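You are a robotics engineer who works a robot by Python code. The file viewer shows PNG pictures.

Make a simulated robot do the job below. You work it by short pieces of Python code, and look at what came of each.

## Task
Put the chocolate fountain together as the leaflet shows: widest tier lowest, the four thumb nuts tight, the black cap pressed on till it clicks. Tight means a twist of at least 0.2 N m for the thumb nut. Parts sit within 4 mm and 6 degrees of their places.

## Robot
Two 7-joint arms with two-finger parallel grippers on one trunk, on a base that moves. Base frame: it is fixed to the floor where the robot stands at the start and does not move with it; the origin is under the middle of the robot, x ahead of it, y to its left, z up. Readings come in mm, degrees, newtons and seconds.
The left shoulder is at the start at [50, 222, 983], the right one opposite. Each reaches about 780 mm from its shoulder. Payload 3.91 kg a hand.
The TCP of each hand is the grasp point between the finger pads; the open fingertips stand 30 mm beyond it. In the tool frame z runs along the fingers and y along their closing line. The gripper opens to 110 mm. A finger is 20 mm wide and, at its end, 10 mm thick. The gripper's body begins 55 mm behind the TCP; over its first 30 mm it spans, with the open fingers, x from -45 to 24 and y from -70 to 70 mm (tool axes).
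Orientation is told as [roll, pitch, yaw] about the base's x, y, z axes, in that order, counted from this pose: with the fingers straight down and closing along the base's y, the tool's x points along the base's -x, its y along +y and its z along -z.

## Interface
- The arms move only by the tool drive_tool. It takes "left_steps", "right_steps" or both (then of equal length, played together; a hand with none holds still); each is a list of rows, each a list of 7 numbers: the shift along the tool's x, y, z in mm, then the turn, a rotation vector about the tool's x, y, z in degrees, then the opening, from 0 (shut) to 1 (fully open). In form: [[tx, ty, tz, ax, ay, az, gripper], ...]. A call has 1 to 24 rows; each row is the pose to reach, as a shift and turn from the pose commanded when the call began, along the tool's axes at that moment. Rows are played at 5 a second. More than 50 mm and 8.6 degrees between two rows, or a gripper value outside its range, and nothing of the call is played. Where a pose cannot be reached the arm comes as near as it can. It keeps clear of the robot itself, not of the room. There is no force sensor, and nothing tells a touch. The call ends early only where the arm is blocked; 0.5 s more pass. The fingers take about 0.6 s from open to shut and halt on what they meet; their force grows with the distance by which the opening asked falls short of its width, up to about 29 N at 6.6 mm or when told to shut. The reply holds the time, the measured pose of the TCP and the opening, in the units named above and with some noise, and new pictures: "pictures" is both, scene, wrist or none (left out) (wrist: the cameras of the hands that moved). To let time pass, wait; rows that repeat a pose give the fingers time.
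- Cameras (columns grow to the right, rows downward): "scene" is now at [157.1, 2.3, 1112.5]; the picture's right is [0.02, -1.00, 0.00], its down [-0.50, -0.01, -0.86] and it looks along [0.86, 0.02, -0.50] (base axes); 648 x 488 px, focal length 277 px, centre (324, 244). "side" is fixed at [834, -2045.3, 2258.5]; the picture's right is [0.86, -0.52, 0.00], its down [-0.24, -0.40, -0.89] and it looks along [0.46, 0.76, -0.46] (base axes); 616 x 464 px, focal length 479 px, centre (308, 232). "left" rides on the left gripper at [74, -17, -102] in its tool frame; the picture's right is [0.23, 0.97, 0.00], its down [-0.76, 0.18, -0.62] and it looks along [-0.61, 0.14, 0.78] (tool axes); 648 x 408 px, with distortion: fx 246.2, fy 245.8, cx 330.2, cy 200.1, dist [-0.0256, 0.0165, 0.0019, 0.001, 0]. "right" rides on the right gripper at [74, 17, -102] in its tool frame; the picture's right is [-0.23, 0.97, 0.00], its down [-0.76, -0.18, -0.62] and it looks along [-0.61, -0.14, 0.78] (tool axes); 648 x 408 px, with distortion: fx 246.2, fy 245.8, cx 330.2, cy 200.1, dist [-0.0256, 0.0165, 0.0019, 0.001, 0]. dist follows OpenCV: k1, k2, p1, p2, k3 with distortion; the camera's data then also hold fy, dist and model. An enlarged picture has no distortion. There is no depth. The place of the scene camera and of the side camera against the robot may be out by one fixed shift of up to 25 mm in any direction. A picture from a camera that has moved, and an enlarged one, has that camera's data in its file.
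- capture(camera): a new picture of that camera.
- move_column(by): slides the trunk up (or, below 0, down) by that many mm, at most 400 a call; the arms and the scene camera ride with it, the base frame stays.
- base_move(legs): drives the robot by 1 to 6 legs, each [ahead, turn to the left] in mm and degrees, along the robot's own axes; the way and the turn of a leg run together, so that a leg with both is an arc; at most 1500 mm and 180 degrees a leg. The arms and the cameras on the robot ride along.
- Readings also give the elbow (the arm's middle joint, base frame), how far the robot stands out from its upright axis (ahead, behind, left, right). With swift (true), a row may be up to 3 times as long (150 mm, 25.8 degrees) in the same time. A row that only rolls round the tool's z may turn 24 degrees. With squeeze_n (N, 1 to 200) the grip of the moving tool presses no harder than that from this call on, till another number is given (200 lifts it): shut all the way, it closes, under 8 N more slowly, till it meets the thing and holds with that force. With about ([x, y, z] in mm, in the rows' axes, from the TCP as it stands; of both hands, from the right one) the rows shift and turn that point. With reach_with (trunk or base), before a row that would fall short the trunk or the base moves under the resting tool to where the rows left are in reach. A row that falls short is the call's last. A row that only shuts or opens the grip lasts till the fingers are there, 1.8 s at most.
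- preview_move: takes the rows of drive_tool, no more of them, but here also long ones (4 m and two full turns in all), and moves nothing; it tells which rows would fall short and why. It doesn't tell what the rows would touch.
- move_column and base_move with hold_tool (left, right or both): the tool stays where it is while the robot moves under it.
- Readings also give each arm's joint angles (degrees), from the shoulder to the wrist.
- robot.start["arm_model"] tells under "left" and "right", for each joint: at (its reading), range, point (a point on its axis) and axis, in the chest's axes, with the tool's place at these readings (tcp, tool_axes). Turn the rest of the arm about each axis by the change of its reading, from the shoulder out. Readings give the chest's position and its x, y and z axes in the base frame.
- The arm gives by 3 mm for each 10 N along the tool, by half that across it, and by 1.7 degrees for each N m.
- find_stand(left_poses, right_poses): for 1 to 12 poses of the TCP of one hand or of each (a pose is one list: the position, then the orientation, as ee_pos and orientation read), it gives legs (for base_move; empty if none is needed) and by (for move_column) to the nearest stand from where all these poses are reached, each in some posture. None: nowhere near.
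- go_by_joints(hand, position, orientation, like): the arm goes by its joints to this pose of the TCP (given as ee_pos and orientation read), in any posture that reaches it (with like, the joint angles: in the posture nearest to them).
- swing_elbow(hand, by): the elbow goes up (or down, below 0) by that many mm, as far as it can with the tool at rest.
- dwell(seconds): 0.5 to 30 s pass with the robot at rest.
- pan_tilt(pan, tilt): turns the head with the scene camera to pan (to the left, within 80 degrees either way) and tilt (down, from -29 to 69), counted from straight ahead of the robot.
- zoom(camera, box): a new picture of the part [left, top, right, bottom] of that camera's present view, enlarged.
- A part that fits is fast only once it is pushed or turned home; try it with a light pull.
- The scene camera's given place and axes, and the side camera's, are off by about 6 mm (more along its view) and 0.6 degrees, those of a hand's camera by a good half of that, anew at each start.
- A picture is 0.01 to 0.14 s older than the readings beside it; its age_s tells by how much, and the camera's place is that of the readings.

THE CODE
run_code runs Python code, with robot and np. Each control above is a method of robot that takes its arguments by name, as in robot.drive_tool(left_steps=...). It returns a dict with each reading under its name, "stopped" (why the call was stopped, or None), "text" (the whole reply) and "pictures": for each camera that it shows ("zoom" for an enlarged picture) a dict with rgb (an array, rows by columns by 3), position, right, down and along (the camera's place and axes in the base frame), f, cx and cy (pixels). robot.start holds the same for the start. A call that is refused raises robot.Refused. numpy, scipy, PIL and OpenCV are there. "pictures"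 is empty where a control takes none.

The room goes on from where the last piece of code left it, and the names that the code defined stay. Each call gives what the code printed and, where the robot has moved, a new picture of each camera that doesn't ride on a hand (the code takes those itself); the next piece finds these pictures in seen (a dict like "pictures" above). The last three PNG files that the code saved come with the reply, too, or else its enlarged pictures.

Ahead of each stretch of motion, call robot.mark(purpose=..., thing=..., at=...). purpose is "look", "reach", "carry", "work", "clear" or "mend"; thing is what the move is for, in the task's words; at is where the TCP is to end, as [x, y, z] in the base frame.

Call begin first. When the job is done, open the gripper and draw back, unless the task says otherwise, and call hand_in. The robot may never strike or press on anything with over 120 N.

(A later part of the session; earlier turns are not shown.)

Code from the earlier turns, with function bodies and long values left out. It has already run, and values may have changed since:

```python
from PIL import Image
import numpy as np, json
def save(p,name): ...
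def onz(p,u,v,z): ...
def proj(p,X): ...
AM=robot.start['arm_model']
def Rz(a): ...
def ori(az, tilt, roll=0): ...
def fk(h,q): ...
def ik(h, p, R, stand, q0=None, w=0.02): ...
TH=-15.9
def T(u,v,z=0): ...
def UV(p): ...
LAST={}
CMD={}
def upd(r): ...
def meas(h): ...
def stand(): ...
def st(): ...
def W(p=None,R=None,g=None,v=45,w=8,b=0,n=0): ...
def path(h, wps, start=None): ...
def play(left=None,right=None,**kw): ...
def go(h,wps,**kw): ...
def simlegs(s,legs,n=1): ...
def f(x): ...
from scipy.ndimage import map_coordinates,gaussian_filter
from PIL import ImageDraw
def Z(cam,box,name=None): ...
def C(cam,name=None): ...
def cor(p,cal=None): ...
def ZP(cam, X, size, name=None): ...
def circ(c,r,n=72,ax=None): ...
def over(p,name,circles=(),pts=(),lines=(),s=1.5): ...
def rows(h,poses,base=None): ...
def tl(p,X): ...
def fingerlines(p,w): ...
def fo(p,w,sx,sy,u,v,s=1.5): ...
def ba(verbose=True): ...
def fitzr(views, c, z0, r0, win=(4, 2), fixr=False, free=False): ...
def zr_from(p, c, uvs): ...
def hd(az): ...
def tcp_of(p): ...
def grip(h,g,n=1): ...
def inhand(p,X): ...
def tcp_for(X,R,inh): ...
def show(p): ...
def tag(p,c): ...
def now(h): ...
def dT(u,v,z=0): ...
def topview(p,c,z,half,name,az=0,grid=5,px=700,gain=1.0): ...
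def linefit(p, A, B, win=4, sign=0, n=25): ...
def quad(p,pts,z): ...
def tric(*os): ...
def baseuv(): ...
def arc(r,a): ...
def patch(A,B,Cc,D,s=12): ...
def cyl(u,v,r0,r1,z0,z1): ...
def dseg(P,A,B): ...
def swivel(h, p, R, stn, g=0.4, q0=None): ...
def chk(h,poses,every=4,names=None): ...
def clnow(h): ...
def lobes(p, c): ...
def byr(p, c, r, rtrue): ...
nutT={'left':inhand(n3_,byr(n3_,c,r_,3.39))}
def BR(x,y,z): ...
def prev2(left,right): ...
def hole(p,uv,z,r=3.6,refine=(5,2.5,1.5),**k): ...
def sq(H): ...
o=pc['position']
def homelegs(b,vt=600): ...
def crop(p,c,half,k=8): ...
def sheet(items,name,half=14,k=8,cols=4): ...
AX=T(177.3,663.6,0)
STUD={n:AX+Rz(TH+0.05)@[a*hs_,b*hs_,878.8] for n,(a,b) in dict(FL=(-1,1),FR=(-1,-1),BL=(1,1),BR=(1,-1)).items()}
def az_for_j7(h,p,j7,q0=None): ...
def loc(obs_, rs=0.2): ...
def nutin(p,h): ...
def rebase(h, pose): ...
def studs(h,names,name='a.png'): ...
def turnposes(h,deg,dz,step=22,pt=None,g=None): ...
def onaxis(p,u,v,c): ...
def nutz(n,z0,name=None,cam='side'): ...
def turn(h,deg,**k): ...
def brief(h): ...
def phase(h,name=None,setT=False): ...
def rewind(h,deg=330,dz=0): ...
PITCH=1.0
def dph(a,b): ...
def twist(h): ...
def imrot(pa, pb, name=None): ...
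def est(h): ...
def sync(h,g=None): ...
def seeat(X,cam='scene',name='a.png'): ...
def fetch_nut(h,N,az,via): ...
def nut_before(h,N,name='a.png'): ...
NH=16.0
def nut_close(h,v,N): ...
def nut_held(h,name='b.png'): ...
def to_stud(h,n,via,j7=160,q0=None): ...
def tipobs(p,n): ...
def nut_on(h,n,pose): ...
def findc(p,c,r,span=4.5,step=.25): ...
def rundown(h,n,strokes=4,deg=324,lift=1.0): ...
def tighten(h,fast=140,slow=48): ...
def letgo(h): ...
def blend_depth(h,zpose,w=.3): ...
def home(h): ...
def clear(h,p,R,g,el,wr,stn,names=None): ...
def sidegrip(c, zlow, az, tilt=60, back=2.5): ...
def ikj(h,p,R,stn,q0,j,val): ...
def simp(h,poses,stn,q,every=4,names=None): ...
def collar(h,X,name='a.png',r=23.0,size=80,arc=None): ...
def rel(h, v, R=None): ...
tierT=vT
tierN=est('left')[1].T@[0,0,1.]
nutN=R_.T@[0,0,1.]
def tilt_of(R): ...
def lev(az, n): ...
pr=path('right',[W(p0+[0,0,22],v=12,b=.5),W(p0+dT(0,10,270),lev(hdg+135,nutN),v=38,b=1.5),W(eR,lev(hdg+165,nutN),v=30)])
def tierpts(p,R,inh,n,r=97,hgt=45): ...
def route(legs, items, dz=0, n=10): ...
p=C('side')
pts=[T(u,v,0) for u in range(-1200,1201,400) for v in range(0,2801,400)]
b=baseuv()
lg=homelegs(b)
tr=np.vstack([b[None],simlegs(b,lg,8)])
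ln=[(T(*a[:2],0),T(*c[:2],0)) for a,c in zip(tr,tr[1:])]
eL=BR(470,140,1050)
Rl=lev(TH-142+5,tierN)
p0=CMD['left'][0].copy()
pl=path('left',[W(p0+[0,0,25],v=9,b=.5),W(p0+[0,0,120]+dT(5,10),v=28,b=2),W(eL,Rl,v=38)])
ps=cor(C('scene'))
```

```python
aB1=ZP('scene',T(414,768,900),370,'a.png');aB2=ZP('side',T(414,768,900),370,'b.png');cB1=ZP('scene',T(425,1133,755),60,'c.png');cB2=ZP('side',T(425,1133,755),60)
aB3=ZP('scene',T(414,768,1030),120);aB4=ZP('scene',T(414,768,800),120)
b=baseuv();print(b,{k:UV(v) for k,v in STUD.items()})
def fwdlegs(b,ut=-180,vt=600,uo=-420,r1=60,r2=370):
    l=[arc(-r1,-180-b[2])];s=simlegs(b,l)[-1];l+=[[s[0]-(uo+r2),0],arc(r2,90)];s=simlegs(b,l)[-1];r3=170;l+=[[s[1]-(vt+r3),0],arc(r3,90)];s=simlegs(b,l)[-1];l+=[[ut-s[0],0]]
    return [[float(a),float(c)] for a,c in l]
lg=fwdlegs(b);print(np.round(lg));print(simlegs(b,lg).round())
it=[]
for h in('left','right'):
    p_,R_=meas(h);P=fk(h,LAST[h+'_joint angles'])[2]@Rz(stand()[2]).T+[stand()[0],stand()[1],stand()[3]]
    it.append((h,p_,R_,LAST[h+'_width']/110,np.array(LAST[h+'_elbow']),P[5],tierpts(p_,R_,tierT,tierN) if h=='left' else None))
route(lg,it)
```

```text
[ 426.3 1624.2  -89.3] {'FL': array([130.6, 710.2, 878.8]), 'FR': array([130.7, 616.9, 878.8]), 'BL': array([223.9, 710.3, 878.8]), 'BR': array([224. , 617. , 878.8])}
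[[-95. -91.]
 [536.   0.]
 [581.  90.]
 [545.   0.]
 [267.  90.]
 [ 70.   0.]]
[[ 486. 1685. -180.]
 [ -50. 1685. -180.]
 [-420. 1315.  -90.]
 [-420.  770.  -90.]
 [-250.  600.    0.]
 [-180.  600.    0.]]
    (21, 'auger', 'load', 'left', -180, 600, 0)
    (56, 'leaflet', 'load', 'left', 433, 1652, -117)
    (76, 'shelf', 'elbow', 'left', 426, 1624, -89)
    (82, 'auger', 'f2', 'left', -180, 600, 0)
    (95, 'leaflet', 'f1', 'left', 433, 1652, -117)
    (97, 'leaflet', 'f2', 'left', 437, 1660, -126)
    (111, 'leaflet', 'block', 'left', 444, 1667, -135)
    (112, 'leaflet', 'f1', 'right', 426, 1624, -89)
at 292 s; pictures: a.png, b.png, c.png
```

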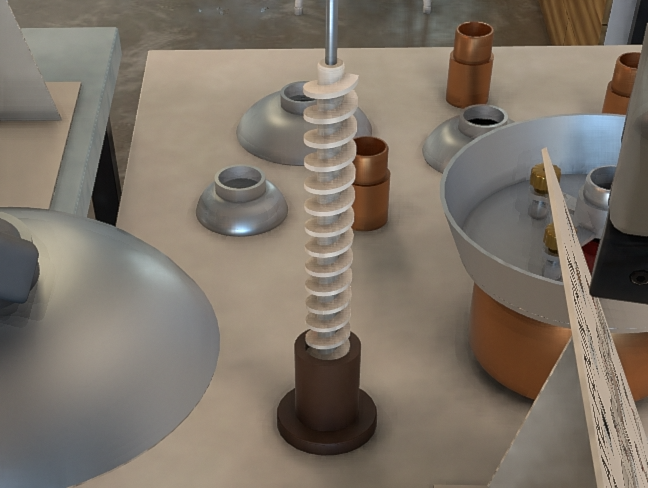

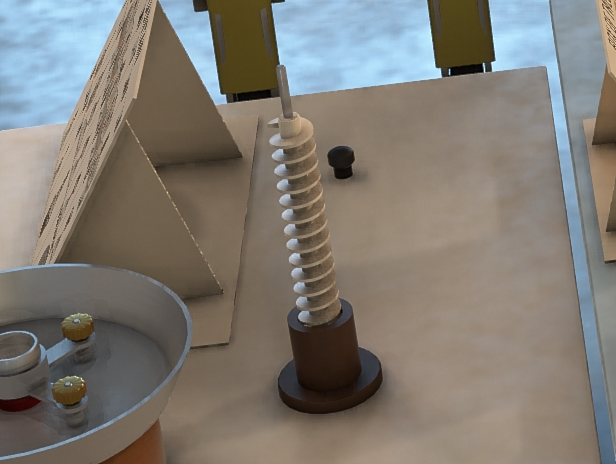

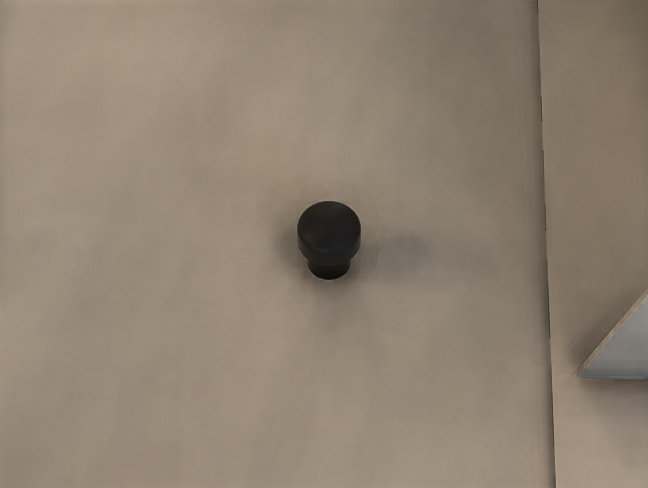

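```python
RG=np.array(AM['left']['range'])
def marg(q): return float(np.min(np.minimum(q-RG[:,0],RG[:,1]-q)))
def stnT(u,v,a,z=1223): o=T(u,v,0);return [o[0],o[1],a+TH,z]
def best(h,p,R,stn,q0=(80,30,-90,100,-90,40,0)):
    out=[]
    for j3 in(-130,-110,-90,-70,-50,-30):
        q,e,el,wr=ikj(h,p,R,stn,np.array(q0,float),2,j3);out.append((round(marg(q)) if e<1 else -round(e),q.astype(int).tolist()))
    return max(out)
parts={'tubeA':(369,427.5,755,60),'tubeB':(65,245,755,60),'tubeD':(237,155,755,60),'t2':(436,241,770,55),'t3':(234,291,768,55),'t4':(503,403,765,55),'crown':(67,404,750,60),'auger':(414,768,985,65)}
for u0 in(-250,-215,-180):
    stn=stnT(u0,600,0);print('== base u',u0)
    for n,(u,v,z,t) in parts.items():
        print(n,[(az,best('right',*sidegrip(T(u,v),z,az,t),stn)[0]) for az in(-40,-20,0,20,40,60,80)])
    for z in(900,1050,1150,1225):
        print('place',z,[(az,best('right',*sidegrip(AX,z,az,58),stn)[0]) for az in(20,40,60,80,100)])
```

```text
== base u -250
tubeA [(-40, 17), (-20, 1), (0, -6), (20, 25), (40, 42), (60, -11), (80, -50)]
tubeB [(-40, -36), (-20, 1), (0, 1), (20, 45), (40, 37), (60, 16), (80, 41)]
tubeD [(-40, -23), (-20, 1), (0, 68), (20, 37), (40, 17), (60, -26), (80, -60)]
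t2 [(-40, -9), (-20, 5), (0, 24), (20, -15), (40, -48), (60, -84), (80, -120)]
t3 [(-40, 1), (-20, -36), (0, 1), (20, 31), (40, 23), (60, 57), (80, 28)]
t4 [(-40, -72), (-20, -46), (0, -35), (20, -43), (40, -66), (60, -97), (80, -132)]
crown [(-40, 1), (-20, -33), (0, 1), (20, 1), (40, 39), (60, 31), (80, 57)]
auger [(-40, -111), (-20, -65), (0, -20), (20, 8), (40, 17), (60, 13), (80, -33)]
place 900 [(20, 1), (40, -22), (60, 21), (80, 46), (100, 50)]
place 1050 [(20, 16), (40, 9), (60, 22), (80, 33), (100, 49)]
place 1150 [(20, 20), (40, 17), (60, 22), (80, 34), (100, 49)]
place 1225 [(20, 25), (40, 22), (60, 27), (80, 38), (100, 53)]
== base u -215
tubeA [(-40, 14), (-20, 1), (0, -7), (20, 13), (40, 37), (60, 30), (80, -28)]
tubeB [(-40, -42), (-20, 1), (0, 1), (20, 43), (40, 37), (60, 17), (80, 43)]
tubeD [(-40, -32), (-20, 1), (0, 62), (20, 39), (40, 17), (60, -12), (80, -45)]
t2 [(-40, 17), (-20, -5), (0, 21), (20, 17), (40, -25), (60, -62), (80, -99)]
t3 [(-40, 1), (-20, -21), (0, 1), (20, 49), (40, 31), (60, 67), (80, 46)]
t4 [(-40, -46), (-20, -19), (0, -6), (20, -14), (40, -39), (60, -72), (80, -108)]
crown [(-40, -6), (-20, -36), (0, 1), (20, 1), (40, 36), (60, 35), (80, 52)]
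auger [(-40, -100), (-20, -53), (0, -7), (20, 6), (40, 9), (60, 23), (80, -8)]
place 900 [(20, 1), (40, -24), (60, 16), (80, 38), (100, 52)]
place 1050 [(20, 15), (40, 7), (60, 15), (80, 25), (100, 40)]
place 1150 [(20, 15), (40, 11), (60, 15), (80, 26), (100, 40)]
place 1225 [(20, 20), (40, 17), (60, 20), (80, 30), (100, 45)]
== base u -180
tubeA [(-40, 12), (-20, 1), (0, -7), (20, 4), (40, 37), (60, 48), (80, -8)]
tubeB [(-40, -47), (-20, 1), (0, 35), (20, 42), (40, 38), (60, 17), (80, 38)]
tubeD [(-40, -41), (-20, 1), (0, 57), (20, 45), (40, 19), (60, 12), (80, -31)]
t2 [(-40, 11), (-20, -14), (0, 10), (20, 28), (40, -5), (60, -42), (80, -79)]
t3 [(-40, 1), (-20, -17), (0, 1), (20, 44), (40, 37), (60, 68), (80, 53)]
t4 [(-40, -21), (-20, 14), (0, -10), (20, 31), (40, -14), (60, -48), (80, -84)]
crown [(-40, -23), (-20, -43), (0, 1), (20, 31), (40, 34), (60, 37), (80, 48)]
auger [(-40, -90), (-20, -44), (0, 1), (20, 7), (40, 2), (60, 29), (80, 21)]
place 900 [(20, 1), (40, -24), (60, 11), (80, 31), (100, 44)]
place 1050 [(20, 11), (40, 6), (60, 8), (80, 18), (100, 32)]
place 1150 [(20, 11), (40, 6), (60, 9), (80, 18), (100, 32)]
place 1225 [(20, 16), (40, 11), (60, 14), (80, 23), (100, 36)]
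at 292 s; pictures: none, as the robot has not moved
```

```python
lg=fwdlegs(baseuv());robot.mark(purpose='carry',thing='widest tier and thumb nut',at=T(200,620,1140).round().tolist())
r=upd(robot.base_move(legs=lg[:4]));sync('left');sync('right');print(baseuv());st()
```

```text
[-406.1  741.3  -89.6]
left [469.5, -125.0, 1123.6] uv [-264.   267.9] [-0.1, 55.3, 27.0] w 52.9 q [98.9, 65.4, -98.2, 122.5, -100.8, 33.7, 16.8] elb [  80.  552. 1240.] dev [0.5 0.1 0.3] [ 0. -0.  0.]
right [245.4, 75.5, 1147.2] uv [-534.5  399.4] [0.2, -24.9, -120.4] w 24.5 q [121.0, 39.6, -95.7, 135.7, -86.7, 91.3, -70.7] elb [-804.  474. 1342.] dev [-0.2  0.2 -0.5] [-0. -0.  0.]
t 305.5 base [462.5, 369.2, -105.5] chest [459.8, 366.6, 1222.0] head [0.0, 57.9]
at 306 s; pictures: scene, side
```

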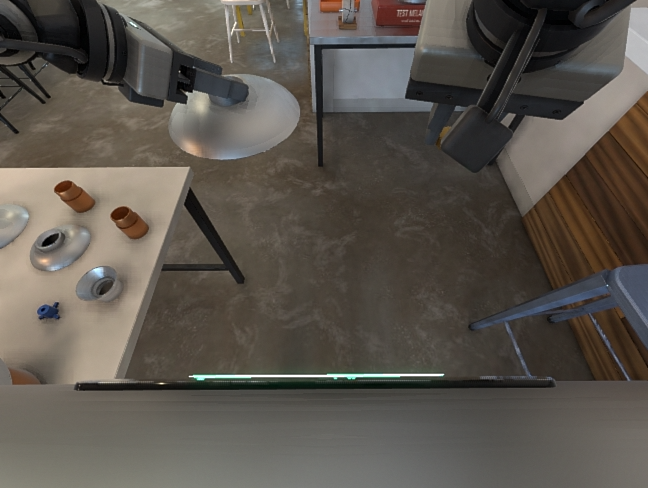

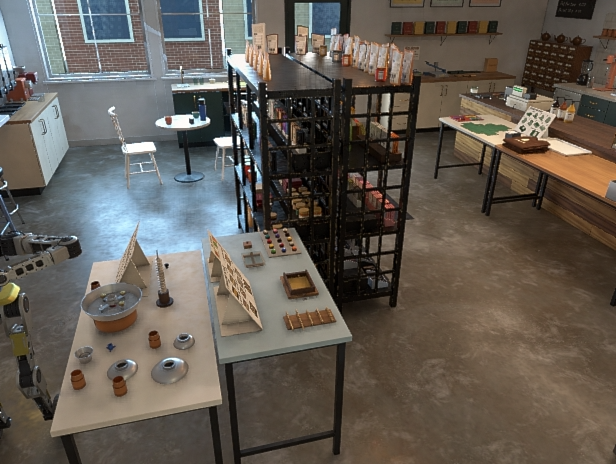

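```python
PV={n:ZP('scene',T(u,v,z),s) for n,(u,v,z,s) in dict(blue=(171,453,752,70),crown=(67,404,760,110),t3=(234,291,760,140),tubeB=(65,245,780,110),tubeD=(237,155,780,110)).items()}
save(PV['blue'],'a.png');save(PV['crown'],'b.png')
b=baseuv();l=[arc(150,-b[2])];s=simlegs(b,l)[-1];l+=[[float(-200-s[0]),0.]];print(l,simlegs(b,l))
it=[]
for h in('left','right'):
    p_,R_=meas(h);P=fk(h,LAST[h+'_joint angles'])[2]@Rz(stand()[2]).T+[stand()[0],stand()[1],stand()[3]]
    it.append((h,p_,R_,LAST[h+'_width']/110,np.array(LAST[h+'_elbow']),P[5],tierpts(p_,R_,tierT,tierN) if h=='left' else None))
route(l,it)
r=upd(robot.base_move(legs=l));sync('left');sync('right');print(baseuv());st()
```

```text
[[234.57225146803788, 89.6], [56.10365539419081, 0.0]] [[-256.10365539  592.34718904    0.        ]
 [-200.          592.34718904    0.        ]]
    (40, 'auger', 'load', 'left', -200, 592, 0)
    (74, 'leaflet', 'load', 'left', -245, 592, 0)
    (102, 'auger', 'f2', 'left', -200, 592, 0)
[-199.6  594.7    1.3]
left [1109.3, 188.1, 1123.0] uv [265.5 744.3] [0.0, 55.3, 117.8] w 52.9 q [98.8, 65.5, -98.1, 122.6, -100.9, 33.8, 16.9] elb [ -21. 1083. 1239.] dev [-0.1 -0.  -0.4] [ 0. -0.  0.]
right [910.4, -39.2, 1147.6] uv [136.5 471.2] [0.1, -24.8, -29.5] w 24.5 q [121.0, 39.5, -95.7, 135.8, -86.7, 91.3, -70.5] elb [  64.  205. 1344.] dev [-0.3 -0.8 -0.1] [0.  0.1 0.1]
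t 310.6 base [621.0, 171.6, -14.6] chest [619.0, 171.1, 1222.3] head [0.0, 57.9]
at 311 s; pictures: scene, side, a.png, b.png
```

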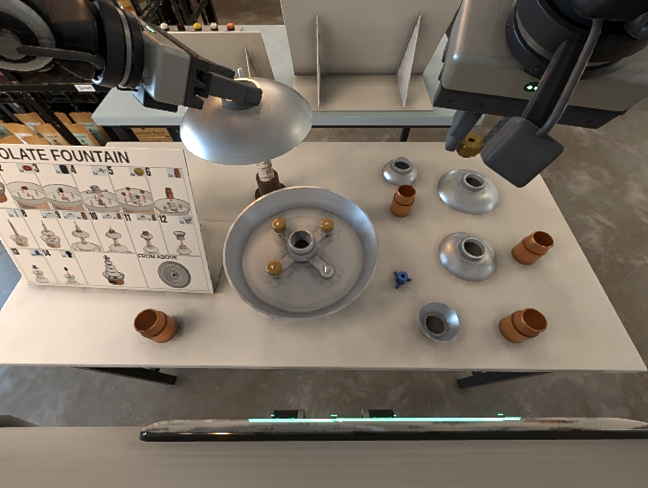

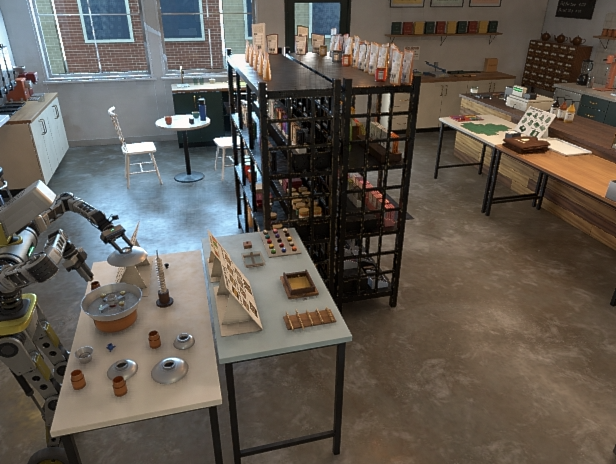

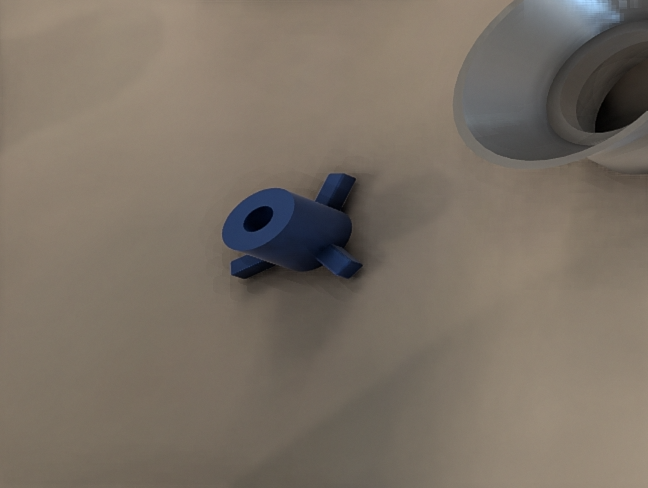

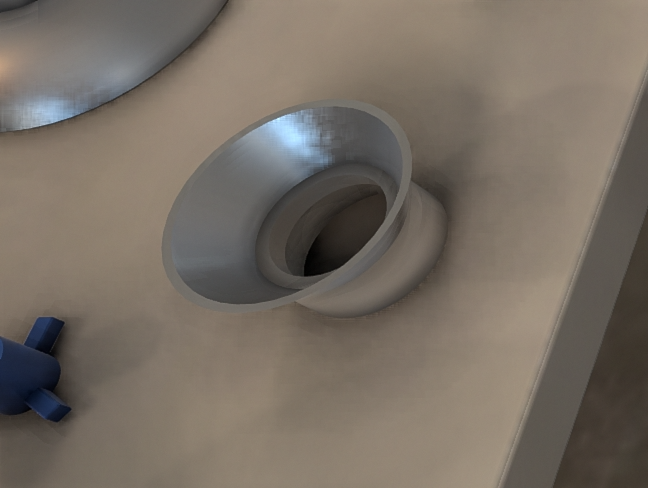

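```python
Z('scene',[0,140,120,230],'a.png');Z('scene',[90,140,210,230],'b.png');Z('scene',[0,205,120,295],'c.png')
```

```text
at 311 s; pictures: a.png, b.png, c.png
```

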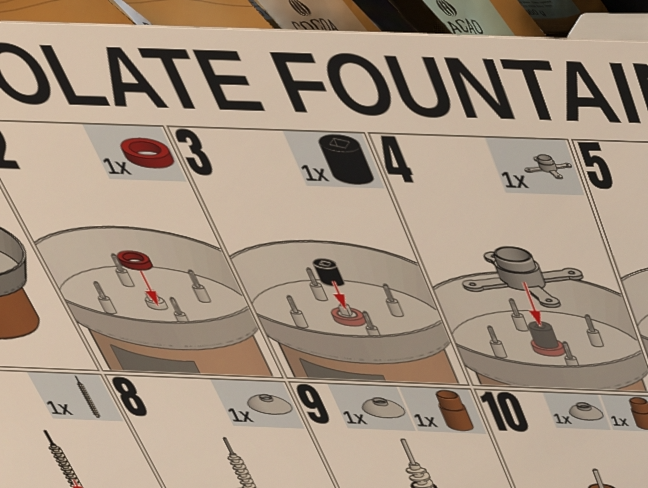

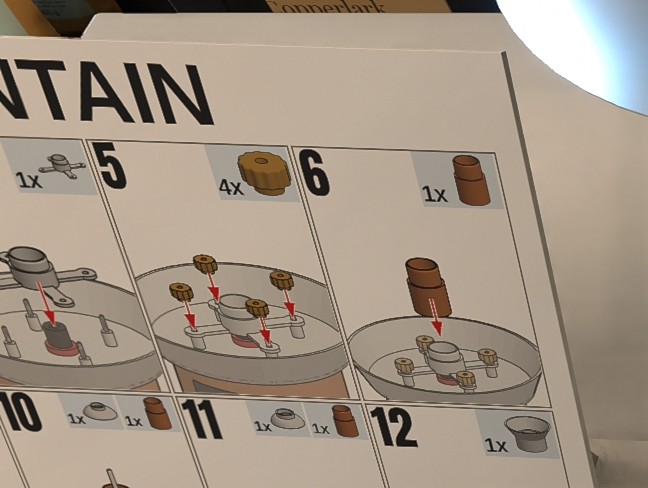

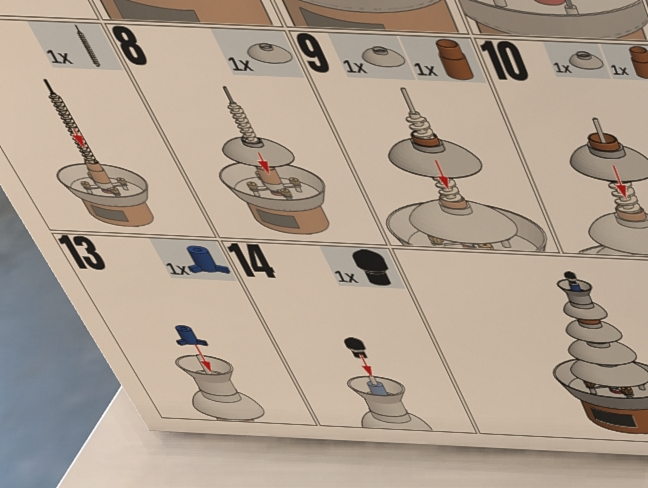

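```python
Z('scene',[90,205,210,295],'a.png');p=ZP('scene',AX+[0,0,870-AX[2]],150);over(p,'b.png',pts=list(STUD.values()),circles=[([AX[0],AX[1],893.3],22.3)],s=1.5);print(AX)
```

```text
[1002.31607171  134.63856354    0.        ]
at 311 s; pictures: a.png, b.png
```

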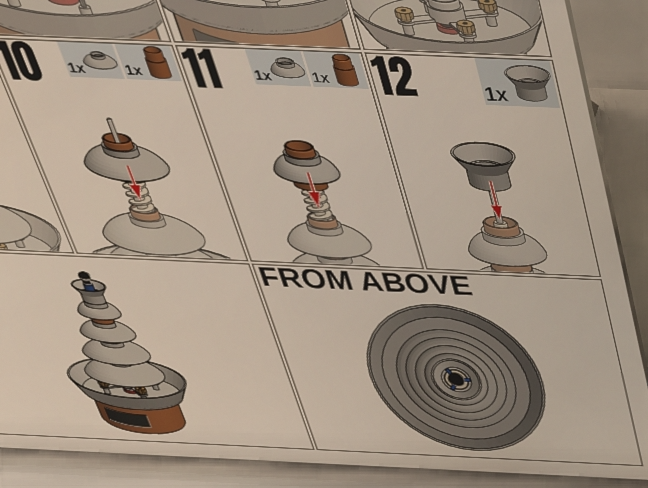

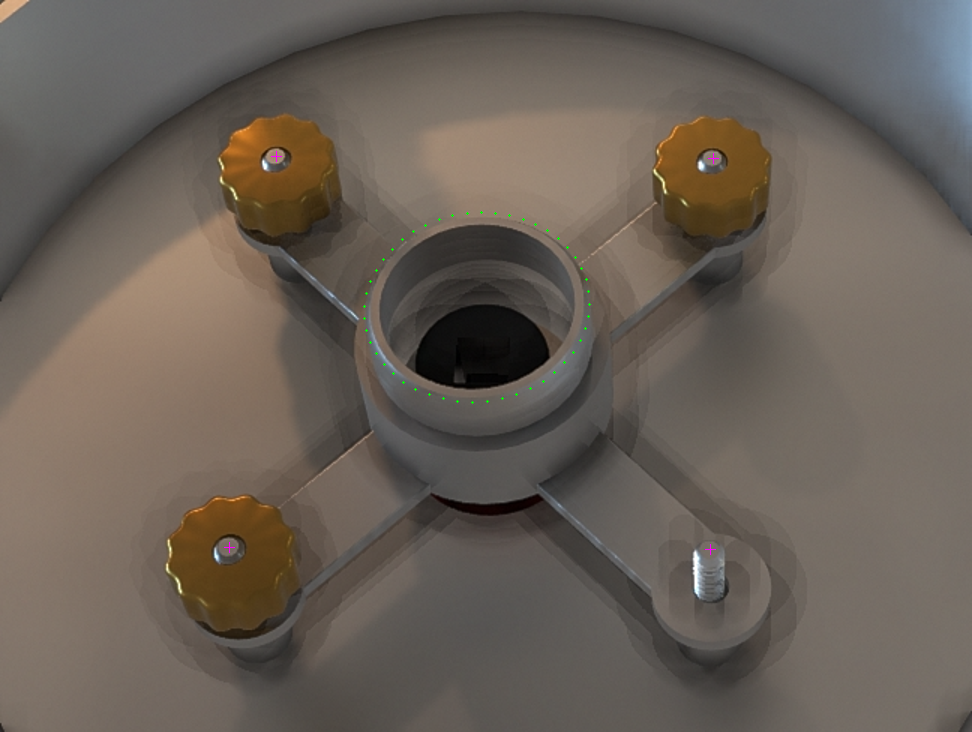

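```python
sync('left');sync('right');print(NH,PITCH,nutT)
a_,R_=now('right');p=ZP('scene',a_+R_@nutT['right'],40);X=a_+R_@nutT['right'];over(p,'a.png',circles=[(X,12.5,R_@nutN),(X-R_@nutN*16,3.39,R_@nutN)],s=1)
e=STUD['FR']+[0,0,20+NH]
q=LAST['right_joint angles']
for az in(200,220,240,260):
    Ru=ori(TH+az,0,180);Rn=lev(TH+az,nutN);q1=ik('right',tcp_for(e,Rn,nutT['right']),Rn,stand(),q,w=.01);q2=ik('right',STUD['FR']+[0,0,23],Ru,stand(),q1[0],w=.01);q=q1[0];print(az,round(tilt_of(Rn),1),q1[:2],UV(q1[2]).round(),q2[:2],UV(q2[2]).round())
```

```text
16.0 1.0 {'left': array([-1.39398365e-02,  0.00000000e+00,  2.09698400e+01]), 'right': array([-2.83924221, -0.24768522, 24.86051746])}
200 24.9 (array([  91.,   11., -116.,  125., -130.,   73.,  -73.]), 0.0) [ 150.  341. 1221.] (array([  83.,   11., -109.,  104., -102.,   72., -102.]), 0.0) [ 148.  344. 1182.]
220 24.9 (array([  96.,   16., -121.,  127., -132.,   59.,  -92.]), 0.0) [ 145.  315. 1240.] (array([  88.,    9., -114.,  104.,  -98.,   67., -121.]), 0.0) [ 151.  353. 1205.]
240 24.9 (array([ 102.,   18., -127.,  125., -128.,   43., -114.]), 0.0) [ 140.  302. 1269.] (array([  94.,    6., -120.,  104.,  -93.,   60., -141.]), 0.0) [ 152.  368. 1236.]
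260 24.9 (array([ 110.,   14., -136.,  121., -113.,   24., -141.]), 0.0) [ 134.  319. 1310.] (array([ 103.,   -1., -129.,  104.,  -84.,   49., -161.]), 0.0) [ 146.  397. 1279.]
at 311 s; pictures: a.png
```

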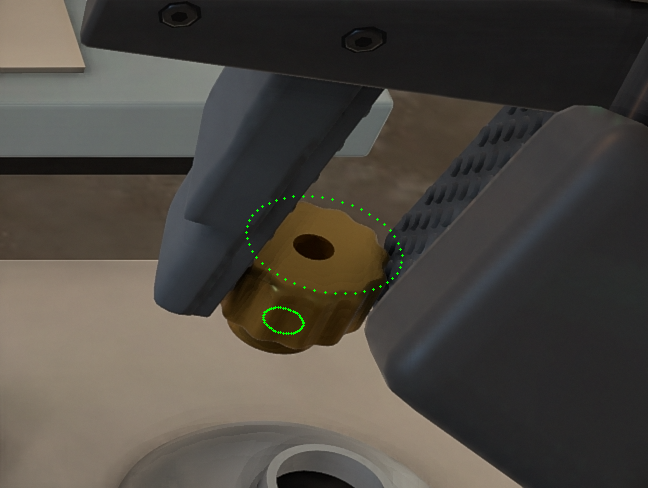

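```python
Rn=lev(TH+236,nutN);e1=tcp_for(STUD['FR']+[0,0,16+NH],Rn,nutT['right']);p0=CMD['right'][0]
pr=path('right',[W(e1+[0,0,110]+dT(0,-20),lev(TH+212,nutN),v=36,b=2),W(e1+[0,0,25],lev(TH+234,nutN),v=30,b=1),W(e1,Rn,v=13)])
Rl=lev(TH-70,tierN);eL=tcp_for(T(195,905,1115),Rl,tierT);pl=path('left',[W(eL,Rl,v=32)])
chk('right',pr);chk('left',pl);print(len(pr),len(pl))
if prev2(pl,pr):
    robot.mark(purpose='carry',thing='thumb nut',at=e1.round().tolist());play(left=pl,right=pr);st();C('right','a.png');ZP('scene',STUD['FR']+[0,0,12],60,'b.png');ZP('side',STUD['FR']+[0,0,12],60,'c.png')
```

```text
0 [118.  37. -97. 137. -91.  88. -74.] 0.0 el [  78.  215. 1338.] (220, 'bowl', 'f1')
  4 [ 106.   27. -103.  136. -109.   73.  -91.] 0.0 el [ 121.  262. 1295.] (146, 'bowl', 'f2')
  8 [  95.   23. -116.  128. -126.   55. -116.] 0.0 el [ 137.  279. 1236.] (76, 'bowl', 'f1')
  10 [  92.   22. -118.  125. -129.   53. -117.] 0.0 el [ 138.  283. 1221.] (64, 'bowl', 'f1')
 worst (64, 'bowl', 'f1', 10)
every row is in reach
  0 [ 97.  72. -96. 122. -85.  34.  -3.] 0.0 el [ -52. 1097. 1234.] (126, 'leaflet', 'block')
  4 [ 93.  89. -90. 110. -44.  57. -58.] 0.0 el [-138. 1115. 1224.] (116, 'leaflet', 'f2')
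  5 [ 93.  91. -90. 106. -40.  65. -66.] 0.0 el [-148. 1115. 1223.] (125, 'leaflet', 'f2')
 worst (107, 'leaflet', 'f2', 2)
every row is in reach
11 6
every row is in reach
left [1081.7, 377.4, 1131.2] uv [187.1 918.8] [-0.3, 55.2, 94.1] w 52.9 q [92.6, 91.4, -89.4, 106.6, -40.4, 64.5, -66.3] elb [-151. 1116. 1224.] dev [-2.7 -0.9 -0.2] [ 0.  -0.4  0.2]
right [936.5, 93.7, 933.1] uv [125.2 606.2] [0.4, -24.7, 40.1] w 24.5 q [90.7, 22.7, -116.9, 124.9, -128.7, 53.8, -118.2] elb [ 135.  281. 1216.] dev [ 1.9 -0.5  0.9] [-0.1  0.2  0.2]
t 313.3 base [621.3, 171.5, -14.6] chest [618.6, 171.9, 1223.1] head [0.0, 57.9]
at 313 s; pictures: scene, side, a.png, b.png, c.png
```

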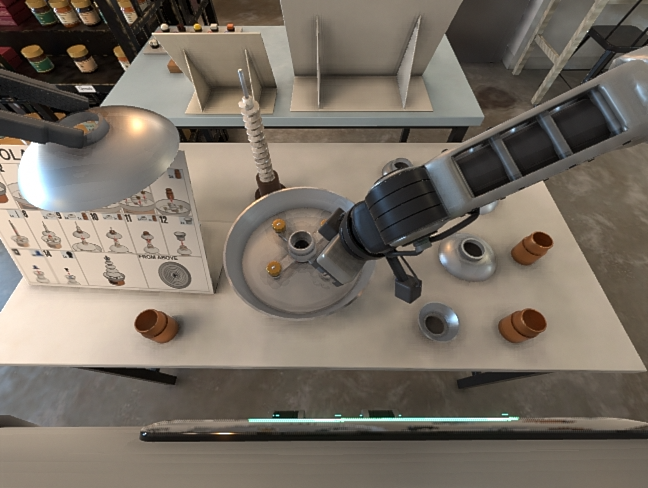

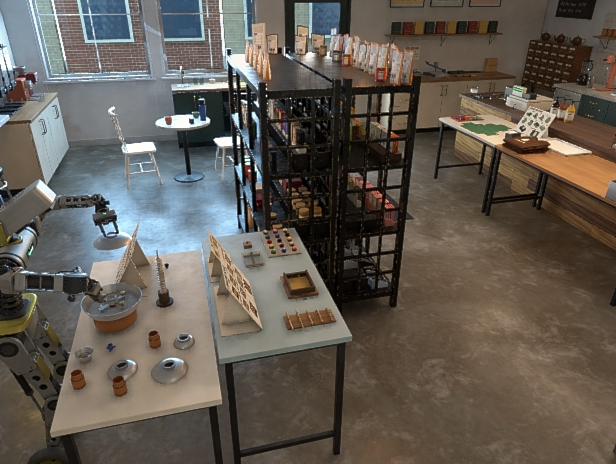

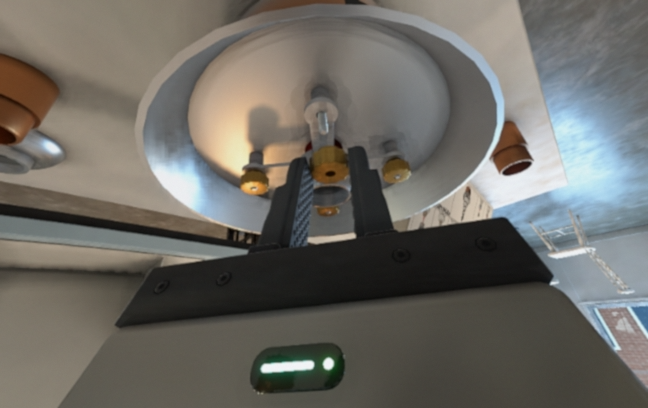

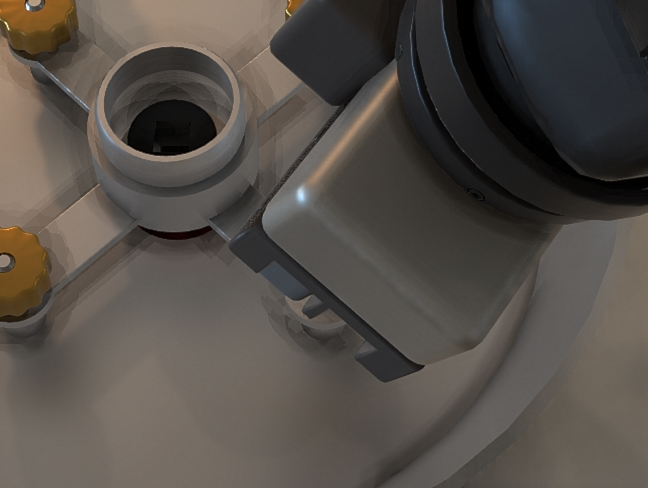

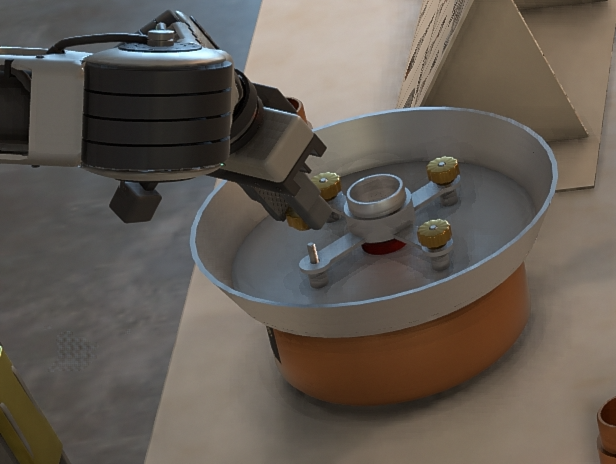

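```python
zz,pp=studs('right',['FR','FL','BR','BL'],'a.png');print(pp);nutT['right']=np.array([-2.7,-.2,24.6]);nut_held('right','b.png')
a_,R_=now('right');X=a_+R_@nutT['right'];p=ZP('right',X-[0,0,14],55);ax=R_@nutN
over(p,'c.png',circles=[(X,3.39,ax),(X,12.5,ax),(X-ax*16,7.5,ax),(X-ax*10,12.5,ax)],s=1.5)
```

```text
{'FR': array([324.15175583, 206.4815554 ]), 'FL': array([322.51834132, 206.11929866]), 'BR': array([325.71781981, 206.27404454]), 'BL': array([324.30848453, 205.26280037])}
  held [[-3.29, -0.36, 25.64], [-3.31, -0.36, 25.67], [-3.3, -0.36, 25.64]] w 24.5
at 313 s; pictures: a.png, b.png, c.png
```

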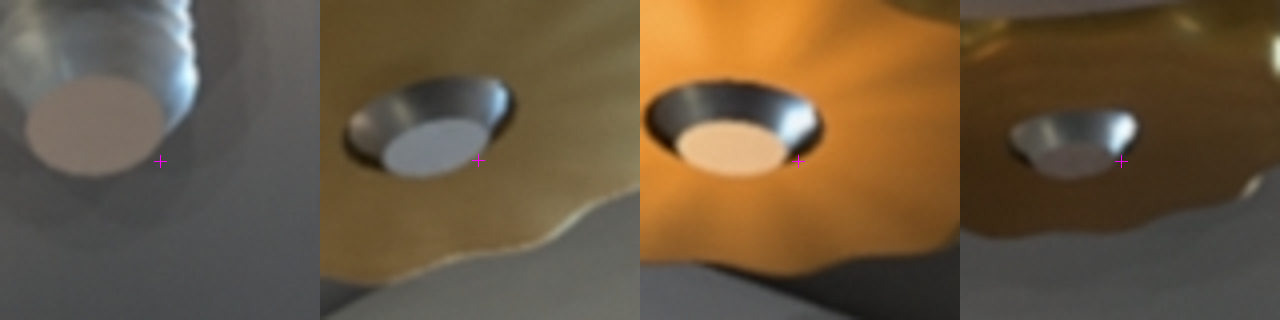

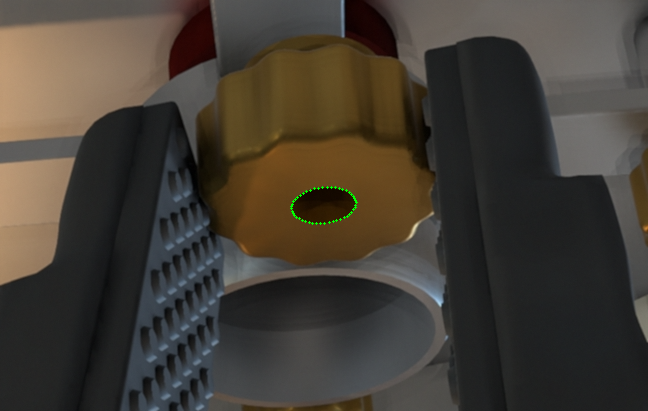

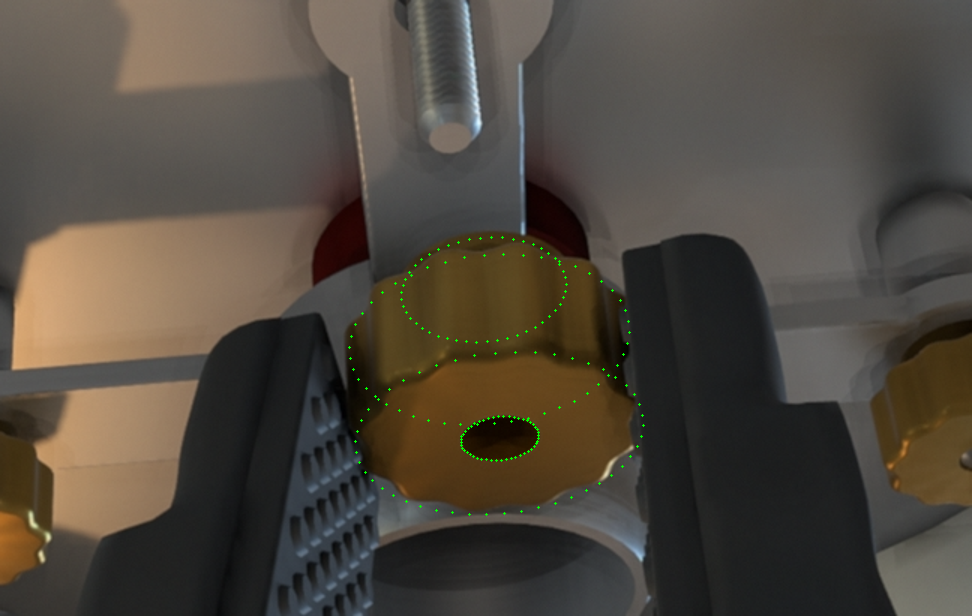

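```python
tips={'FR':(95,126),'FL':(435-320,148),'BR':(732-640,148),'BL':(1070-960,159)}
ob_=[(zz[n],round(pp[n][0])+(tips[n][0]-160)/4,round(pp[n][1])+(tips[n][1]-160)/4,STUD[n]) for n in tips]
# each picture carries its own pose noise: use one pose for all
def samepose(p,ref):
    q=dict(cor(p));a,R=p['tcp'];b,B=ref['tcp'];Q=B@R.T;q['position']=b+Q@(q['position']-a)
    for k in('right','down','along'): q[k]=Q@q[k]
    q['tcp']=ref['tcp'];return q
print([np.round(zz[n]['tcp'][0],2) for n in zz])
pose,fx_=loc(ob_)
def lobefit(pc,c,ax,xdir,arcs,name=None):
    e1=xdir-ax*(xdir@ax);e1/=np.linalg.norm(e1);e2=np.cross(ax,e1);im=gaussian_filter(pc['rgb'].astype(float),(1,1,0));im=im[...,2]/(im[...,0]+5)
    A=np.concatenate([np.arange(a,b,1.) for a,b in arcs]);rr=np.arange(10.3,14,.02);out=[]
    for t in np.radians(A):
        uv=proj(pc,c+rr[:,None]*(np.cos(t)*e1+np.sin(t)*e2));out.append(rr[np.argmax(np.gradient(map_coordinates(im,[uv[:,1]-.5,uv[:,0]-.5],order=1)))])
    return A,np.array(out)
import matplotlib
matplotlib.use('Agg');import matplotlib.pyplot as plt
fig,axs=plt.subplots(figsize=(10,5))
xd=hd(TH+56);up=np.array([0,0,1.])
for n in('FL','BR'):
    p=fx_(ZP('right',STUD[n],30));c=STUD[n]-[0,0,1.2];c2=findc(p,c,3.39,span=1);print(n,(c2-c).round(2));xd_=c-p['position'];A,o=lobefit(p,c,up,xd_,[(-85,85)]);axs.plot(A,o,label=n)
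a_,R_=pose;X=a_+R_@nutT['right'];p=fx_(ZP('right',X,30));A,o=lobefit(p,X,R_@nutN,X-p['position'],[(-85,85)]);axs.plot(A,o,label='held');axs.legend();axs.grid();fig.savefig('a.png')
```

```text
[array([935.13,  94.52, 932.56]), array([935.13,  94.52, 932.56]), array([935.13,  94.52, 932.56]), array([935.13,  94.52, 932.56])]
  loc shift [0.05 2.45 0.01] rot [-0.01  0.17  0.23] res [ 0.01  0.04 -0.05  0.02 -0.08 -0.02  0.13 -0.03]
Traceback (most recent call last):
  File "code140", line 16, in <module>
    import matplotlib
ModuleNotFoundError: No module named 'matplotlib'
at 313 s; pictures: none, as the robot has not moved
```

```python
def plot(curves,name,xr,yr,W_=1000,H_=500):
    im=Image.new('RGB',(W_,H_),'white');d=ImageDraw.Draw(im);fx=lambda x:(x-xr[0])/(xr[1]-xr[0])*W_;fy=lambda y:H_-(y-yr[0])/(yr[1]-yr[0])*H_
    for y in np.linspace(*yr,11): d.line([0,fy(y),W_,fy(y)],fill=(210,)*3);d.text((2,fy(y)),'%.2f'%y,fill='black')
    for x in np.linspace(*xr,11): d.line([fx(x),0,fx(x),H_],fill=(210,)*3);d.text((fx(x),H_-12),'%.0f'%x,fill='black')
    for (x,y),c in zip(curves,['red','green','blue','orange','purple','black']):
        for a,b in zip(x,y): d.ellipse([fx(a)-2,fy(b)-2,fx(a)+2,fy(b)+2],fill=c)
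    im.save(name)
up=np.array([0,0,1.]);cv_=[]
for n in('FL','BR'):
    p=fx_(ZP('right',STUD[n],30));c=STUD[n]-[0,0,1.2];c2=findc(p,c,3.39,span=1);print(n,(c2-c).round(2));cv_.append(lobefit(p,c,up,c-p['position'],[(-100,100)]))
a_,R_=pose;X=a_+R_@nutT['right'];p=fx_(ZP('right',X,30));cv_.append(lobefit(p,X,R_@nutN,X-p['position'],[(-100,100)]));plot(cv_,'a.png',(-100,100),(11,13.5))
```

```text
FL [-0.29  0.33  0.  ]
BR [-0.04  0.25  0.  ]
at 313 s; pictures: a.png
```

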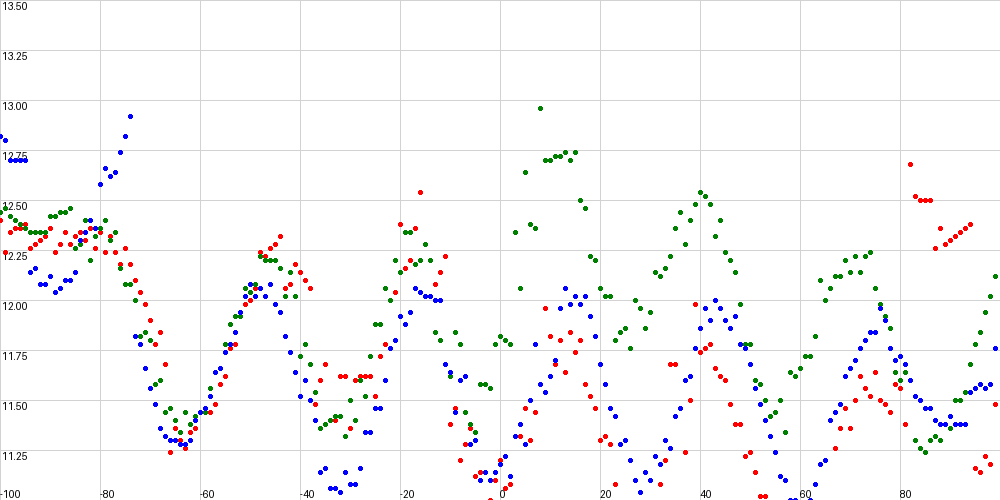

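```python
a_,R_=pose;ax=R_@nutN;X=a_+R_@nutT['right'];ps_=[ZP('side',X-[0,0,20],40) for i in range(4)];p=dict(ps_[0]);p['rgb']=np.mean([x['rgb'] for x in ps_],0).astype(np.uint8)
pc=cor(p);u,v=proj(pc,X-[0,0,22])[0];k=10;half=45;u0,v0=int(u)-half,int(v)-half
im=Image.fromarray(np.clip(p['rgb']*1.6,0,255).astype(np.uint8)).crop((u0,v0,u0+2*half,v0+2*half)).resize((2*half*k,)*2,Image.BICUBIC);d=ImageDraw.Draw(im)
for c,r_,a2 in[(X,12.3,ax),(X-ax*10,12.3,ax),(X-ax*16,7.7,ax),(STUD['FR'],2.07,up),(STUD['FR']-[0,0,1],3,up),(STUD['FR']-[0,0,17],12,up)]:
    for x,y in (proj(pc,circ(c,r_,36,a2))-(u0,v0))*k: d.ellipse([x-1.5,y-1.5,x+1.5,y+1.5],fill=(0,255,0))
im.save('a.png');print((Rz(TH).T@(STUD['FR']-(X-ax*16))).round(2),ax.round(4),np.linalg.norm(X-pc['position'])/pc['f'])
```

```text
[ -0.89  -3.35 -15.84] [0.0029 0.0024 1.    ] 0.8807100406594135
at 313 s; pictures: a.png
```

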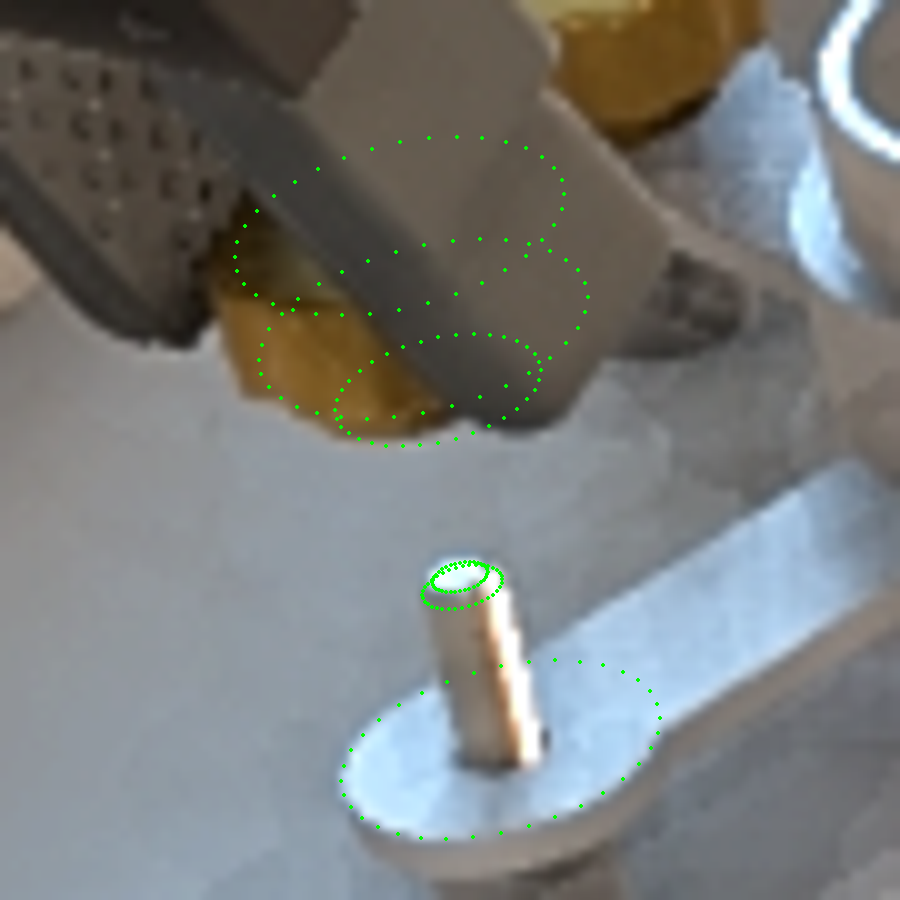

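```python
def big(p,X,half,k,circles,gain=1.,pts=()):
    pc=cor(p);u,v=proj(pc,X)[0];u0,v0=int(u)-half,int(v)-half
    im=Image.fromarray(np.clip(p['rgb']*float(gain),0,255).astype(np.uint8)).crop((u0,v0,u0+2*half,v0+2*half)).resize((int(2*half*k),)*2,Image.BICUBIC);d=ImageDraw.Draw(im)
    for c in circles:
        for x,y in (proj(pc,circ(c[0],c[1],36,c[2] if len(c)>2 else None))-(u0,v0))*k: d.ellipse([x-1.2,y-1.2,x+1.2,y+1.2],fill=(0,255,0))
    for P in pts:
        x,y=(proj(pc,P)[0]-(u0,v0))*k;d.line([x-5,y,x+5,y],fill=(255,0,255));d.line([x,y-5,x,y+5],fill=(255,0,255))
    return np.array(im)
def avg(cam,X,s,n=4):
    ps_=[ZP(cam,X,s) for i in range(n)];p=dict(ps_[0]);p['rgb']=np.mean([x['rgb'] for x in ps_],0).astype(np.uint8);return p
def nutm(X,ax=up): return [(X,3.39,ax),(X,12.3,ax),(X-ax*10,12.3,ax),(X-ax*16,7.7,ax)]
Xb=STUD['BR']-[0,0,1.2];Xf=STUD['FL']-[0,0,1.2]
Image.fromarray(np.hstack([big(p,Xb-[0,0,6],25,10,nutm(Xb),1.3),big(p,X-[0,0,6],25,10,nutm(X,ax),1.6)])).save('a.png')
ims=[]
for Y,a2 in((Xb,up),(Xf,up),(X,ax)):
    q_=fx_(ZP('right',Y-[0,0,6],34));ims.append(big(q_,Y-[0,0,6],200,1.25,nutm(Y,a2),1.4))
Image.fromarray(np.hstack(ims)).save('b.png')
```

```text
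at 313 s; pictures: a.png, b.png
```

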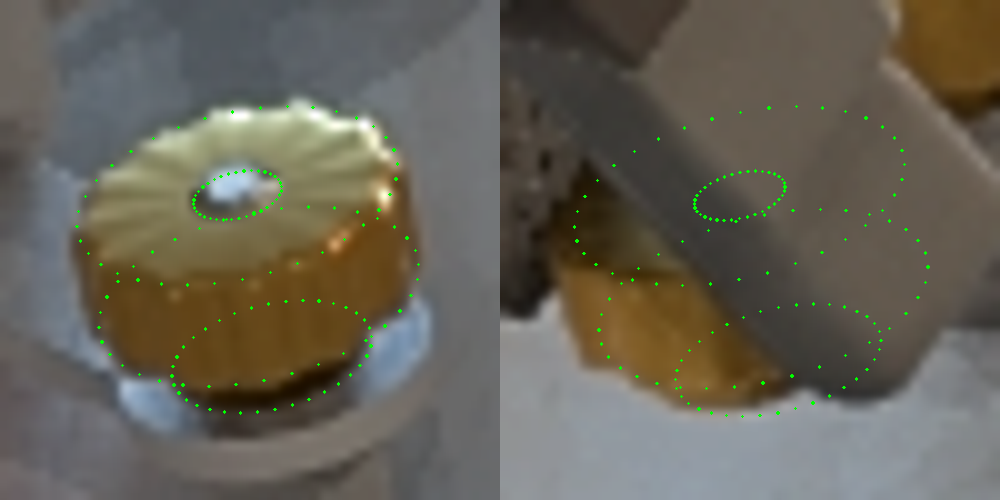

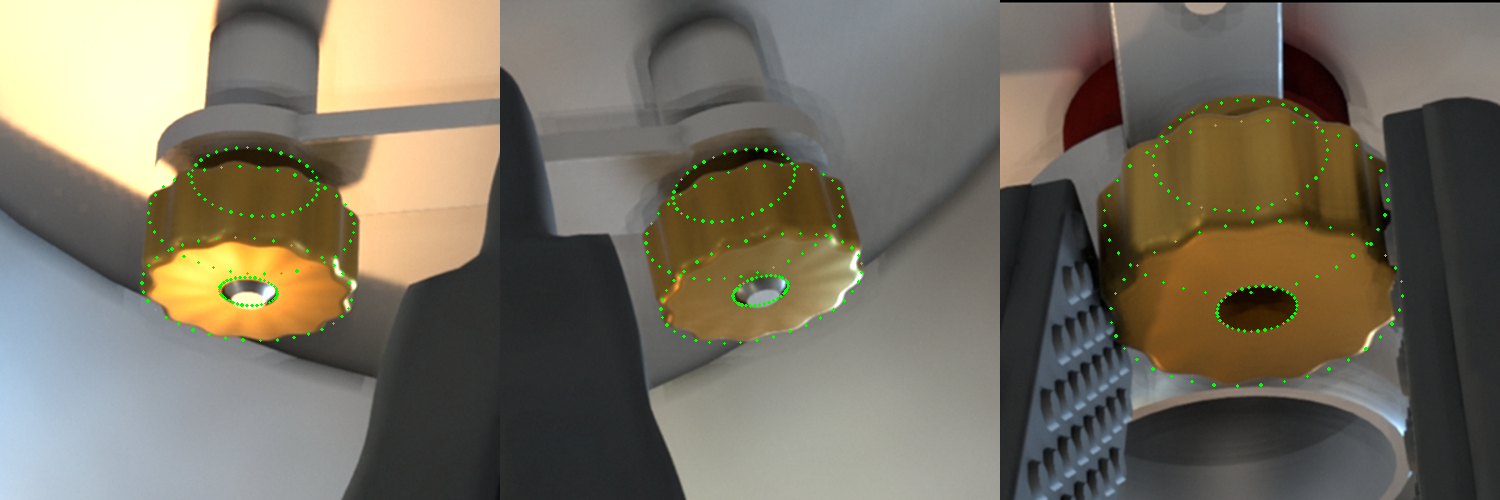

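```python
blend_depth('right',24.35,w=1.0);a_,R_=pose;X=a_+R_@nutT['right'];print((Rz(TH).T@(STUD['FR']-X)).round(2));rebase('right',pose)
Rn=lev(TH+236,nutN);e=tcp_for(STUD['FR']+[0,0,NH],Rn,nutT['right'])
robot.mark(purpose='carry',thing='thumb nut',at=(e-[0,0,12.5]).round().tolist())
go('right',[W(e+[0,0,6],Rn,v=6,b=.5),W(e-[0,0,3],v=3.3,b=.5),W(e-[0,0,12.3],v=4.5)]);brief('right')
old=nutT['right'].copy();nut_held('right','b.png');nutT['right']=old
a_,R_=now('right');p=ZP('right',a_+R_@old,70,'a.png');ZP('side',STUD['FR'],60,'c.png')
```

```text
nutT [-2.52 -0.19 24.35]
[ -0.08  -2.46 -32.7 ]
  right q [86.2, 22.9, -118.9, 122.8, -135.1, 52.4, -117.0] dev [ 0.1 -1.5  1.2] [-1.8 -2.2  2.3] twist [ 0.4  -0.44 -0.13] [ 0.4 -0.3 -0.1] chest [618.8, 172.0, 1223.1] t 315.1
  held [[-2.24, -0.1, 23.9], [-2.24, -0.1, 23.9], [-2.23, -0.1, 23.89]] w 24.5
at 315 s; pictures: scene, side, b.png, a.png, c.png
```

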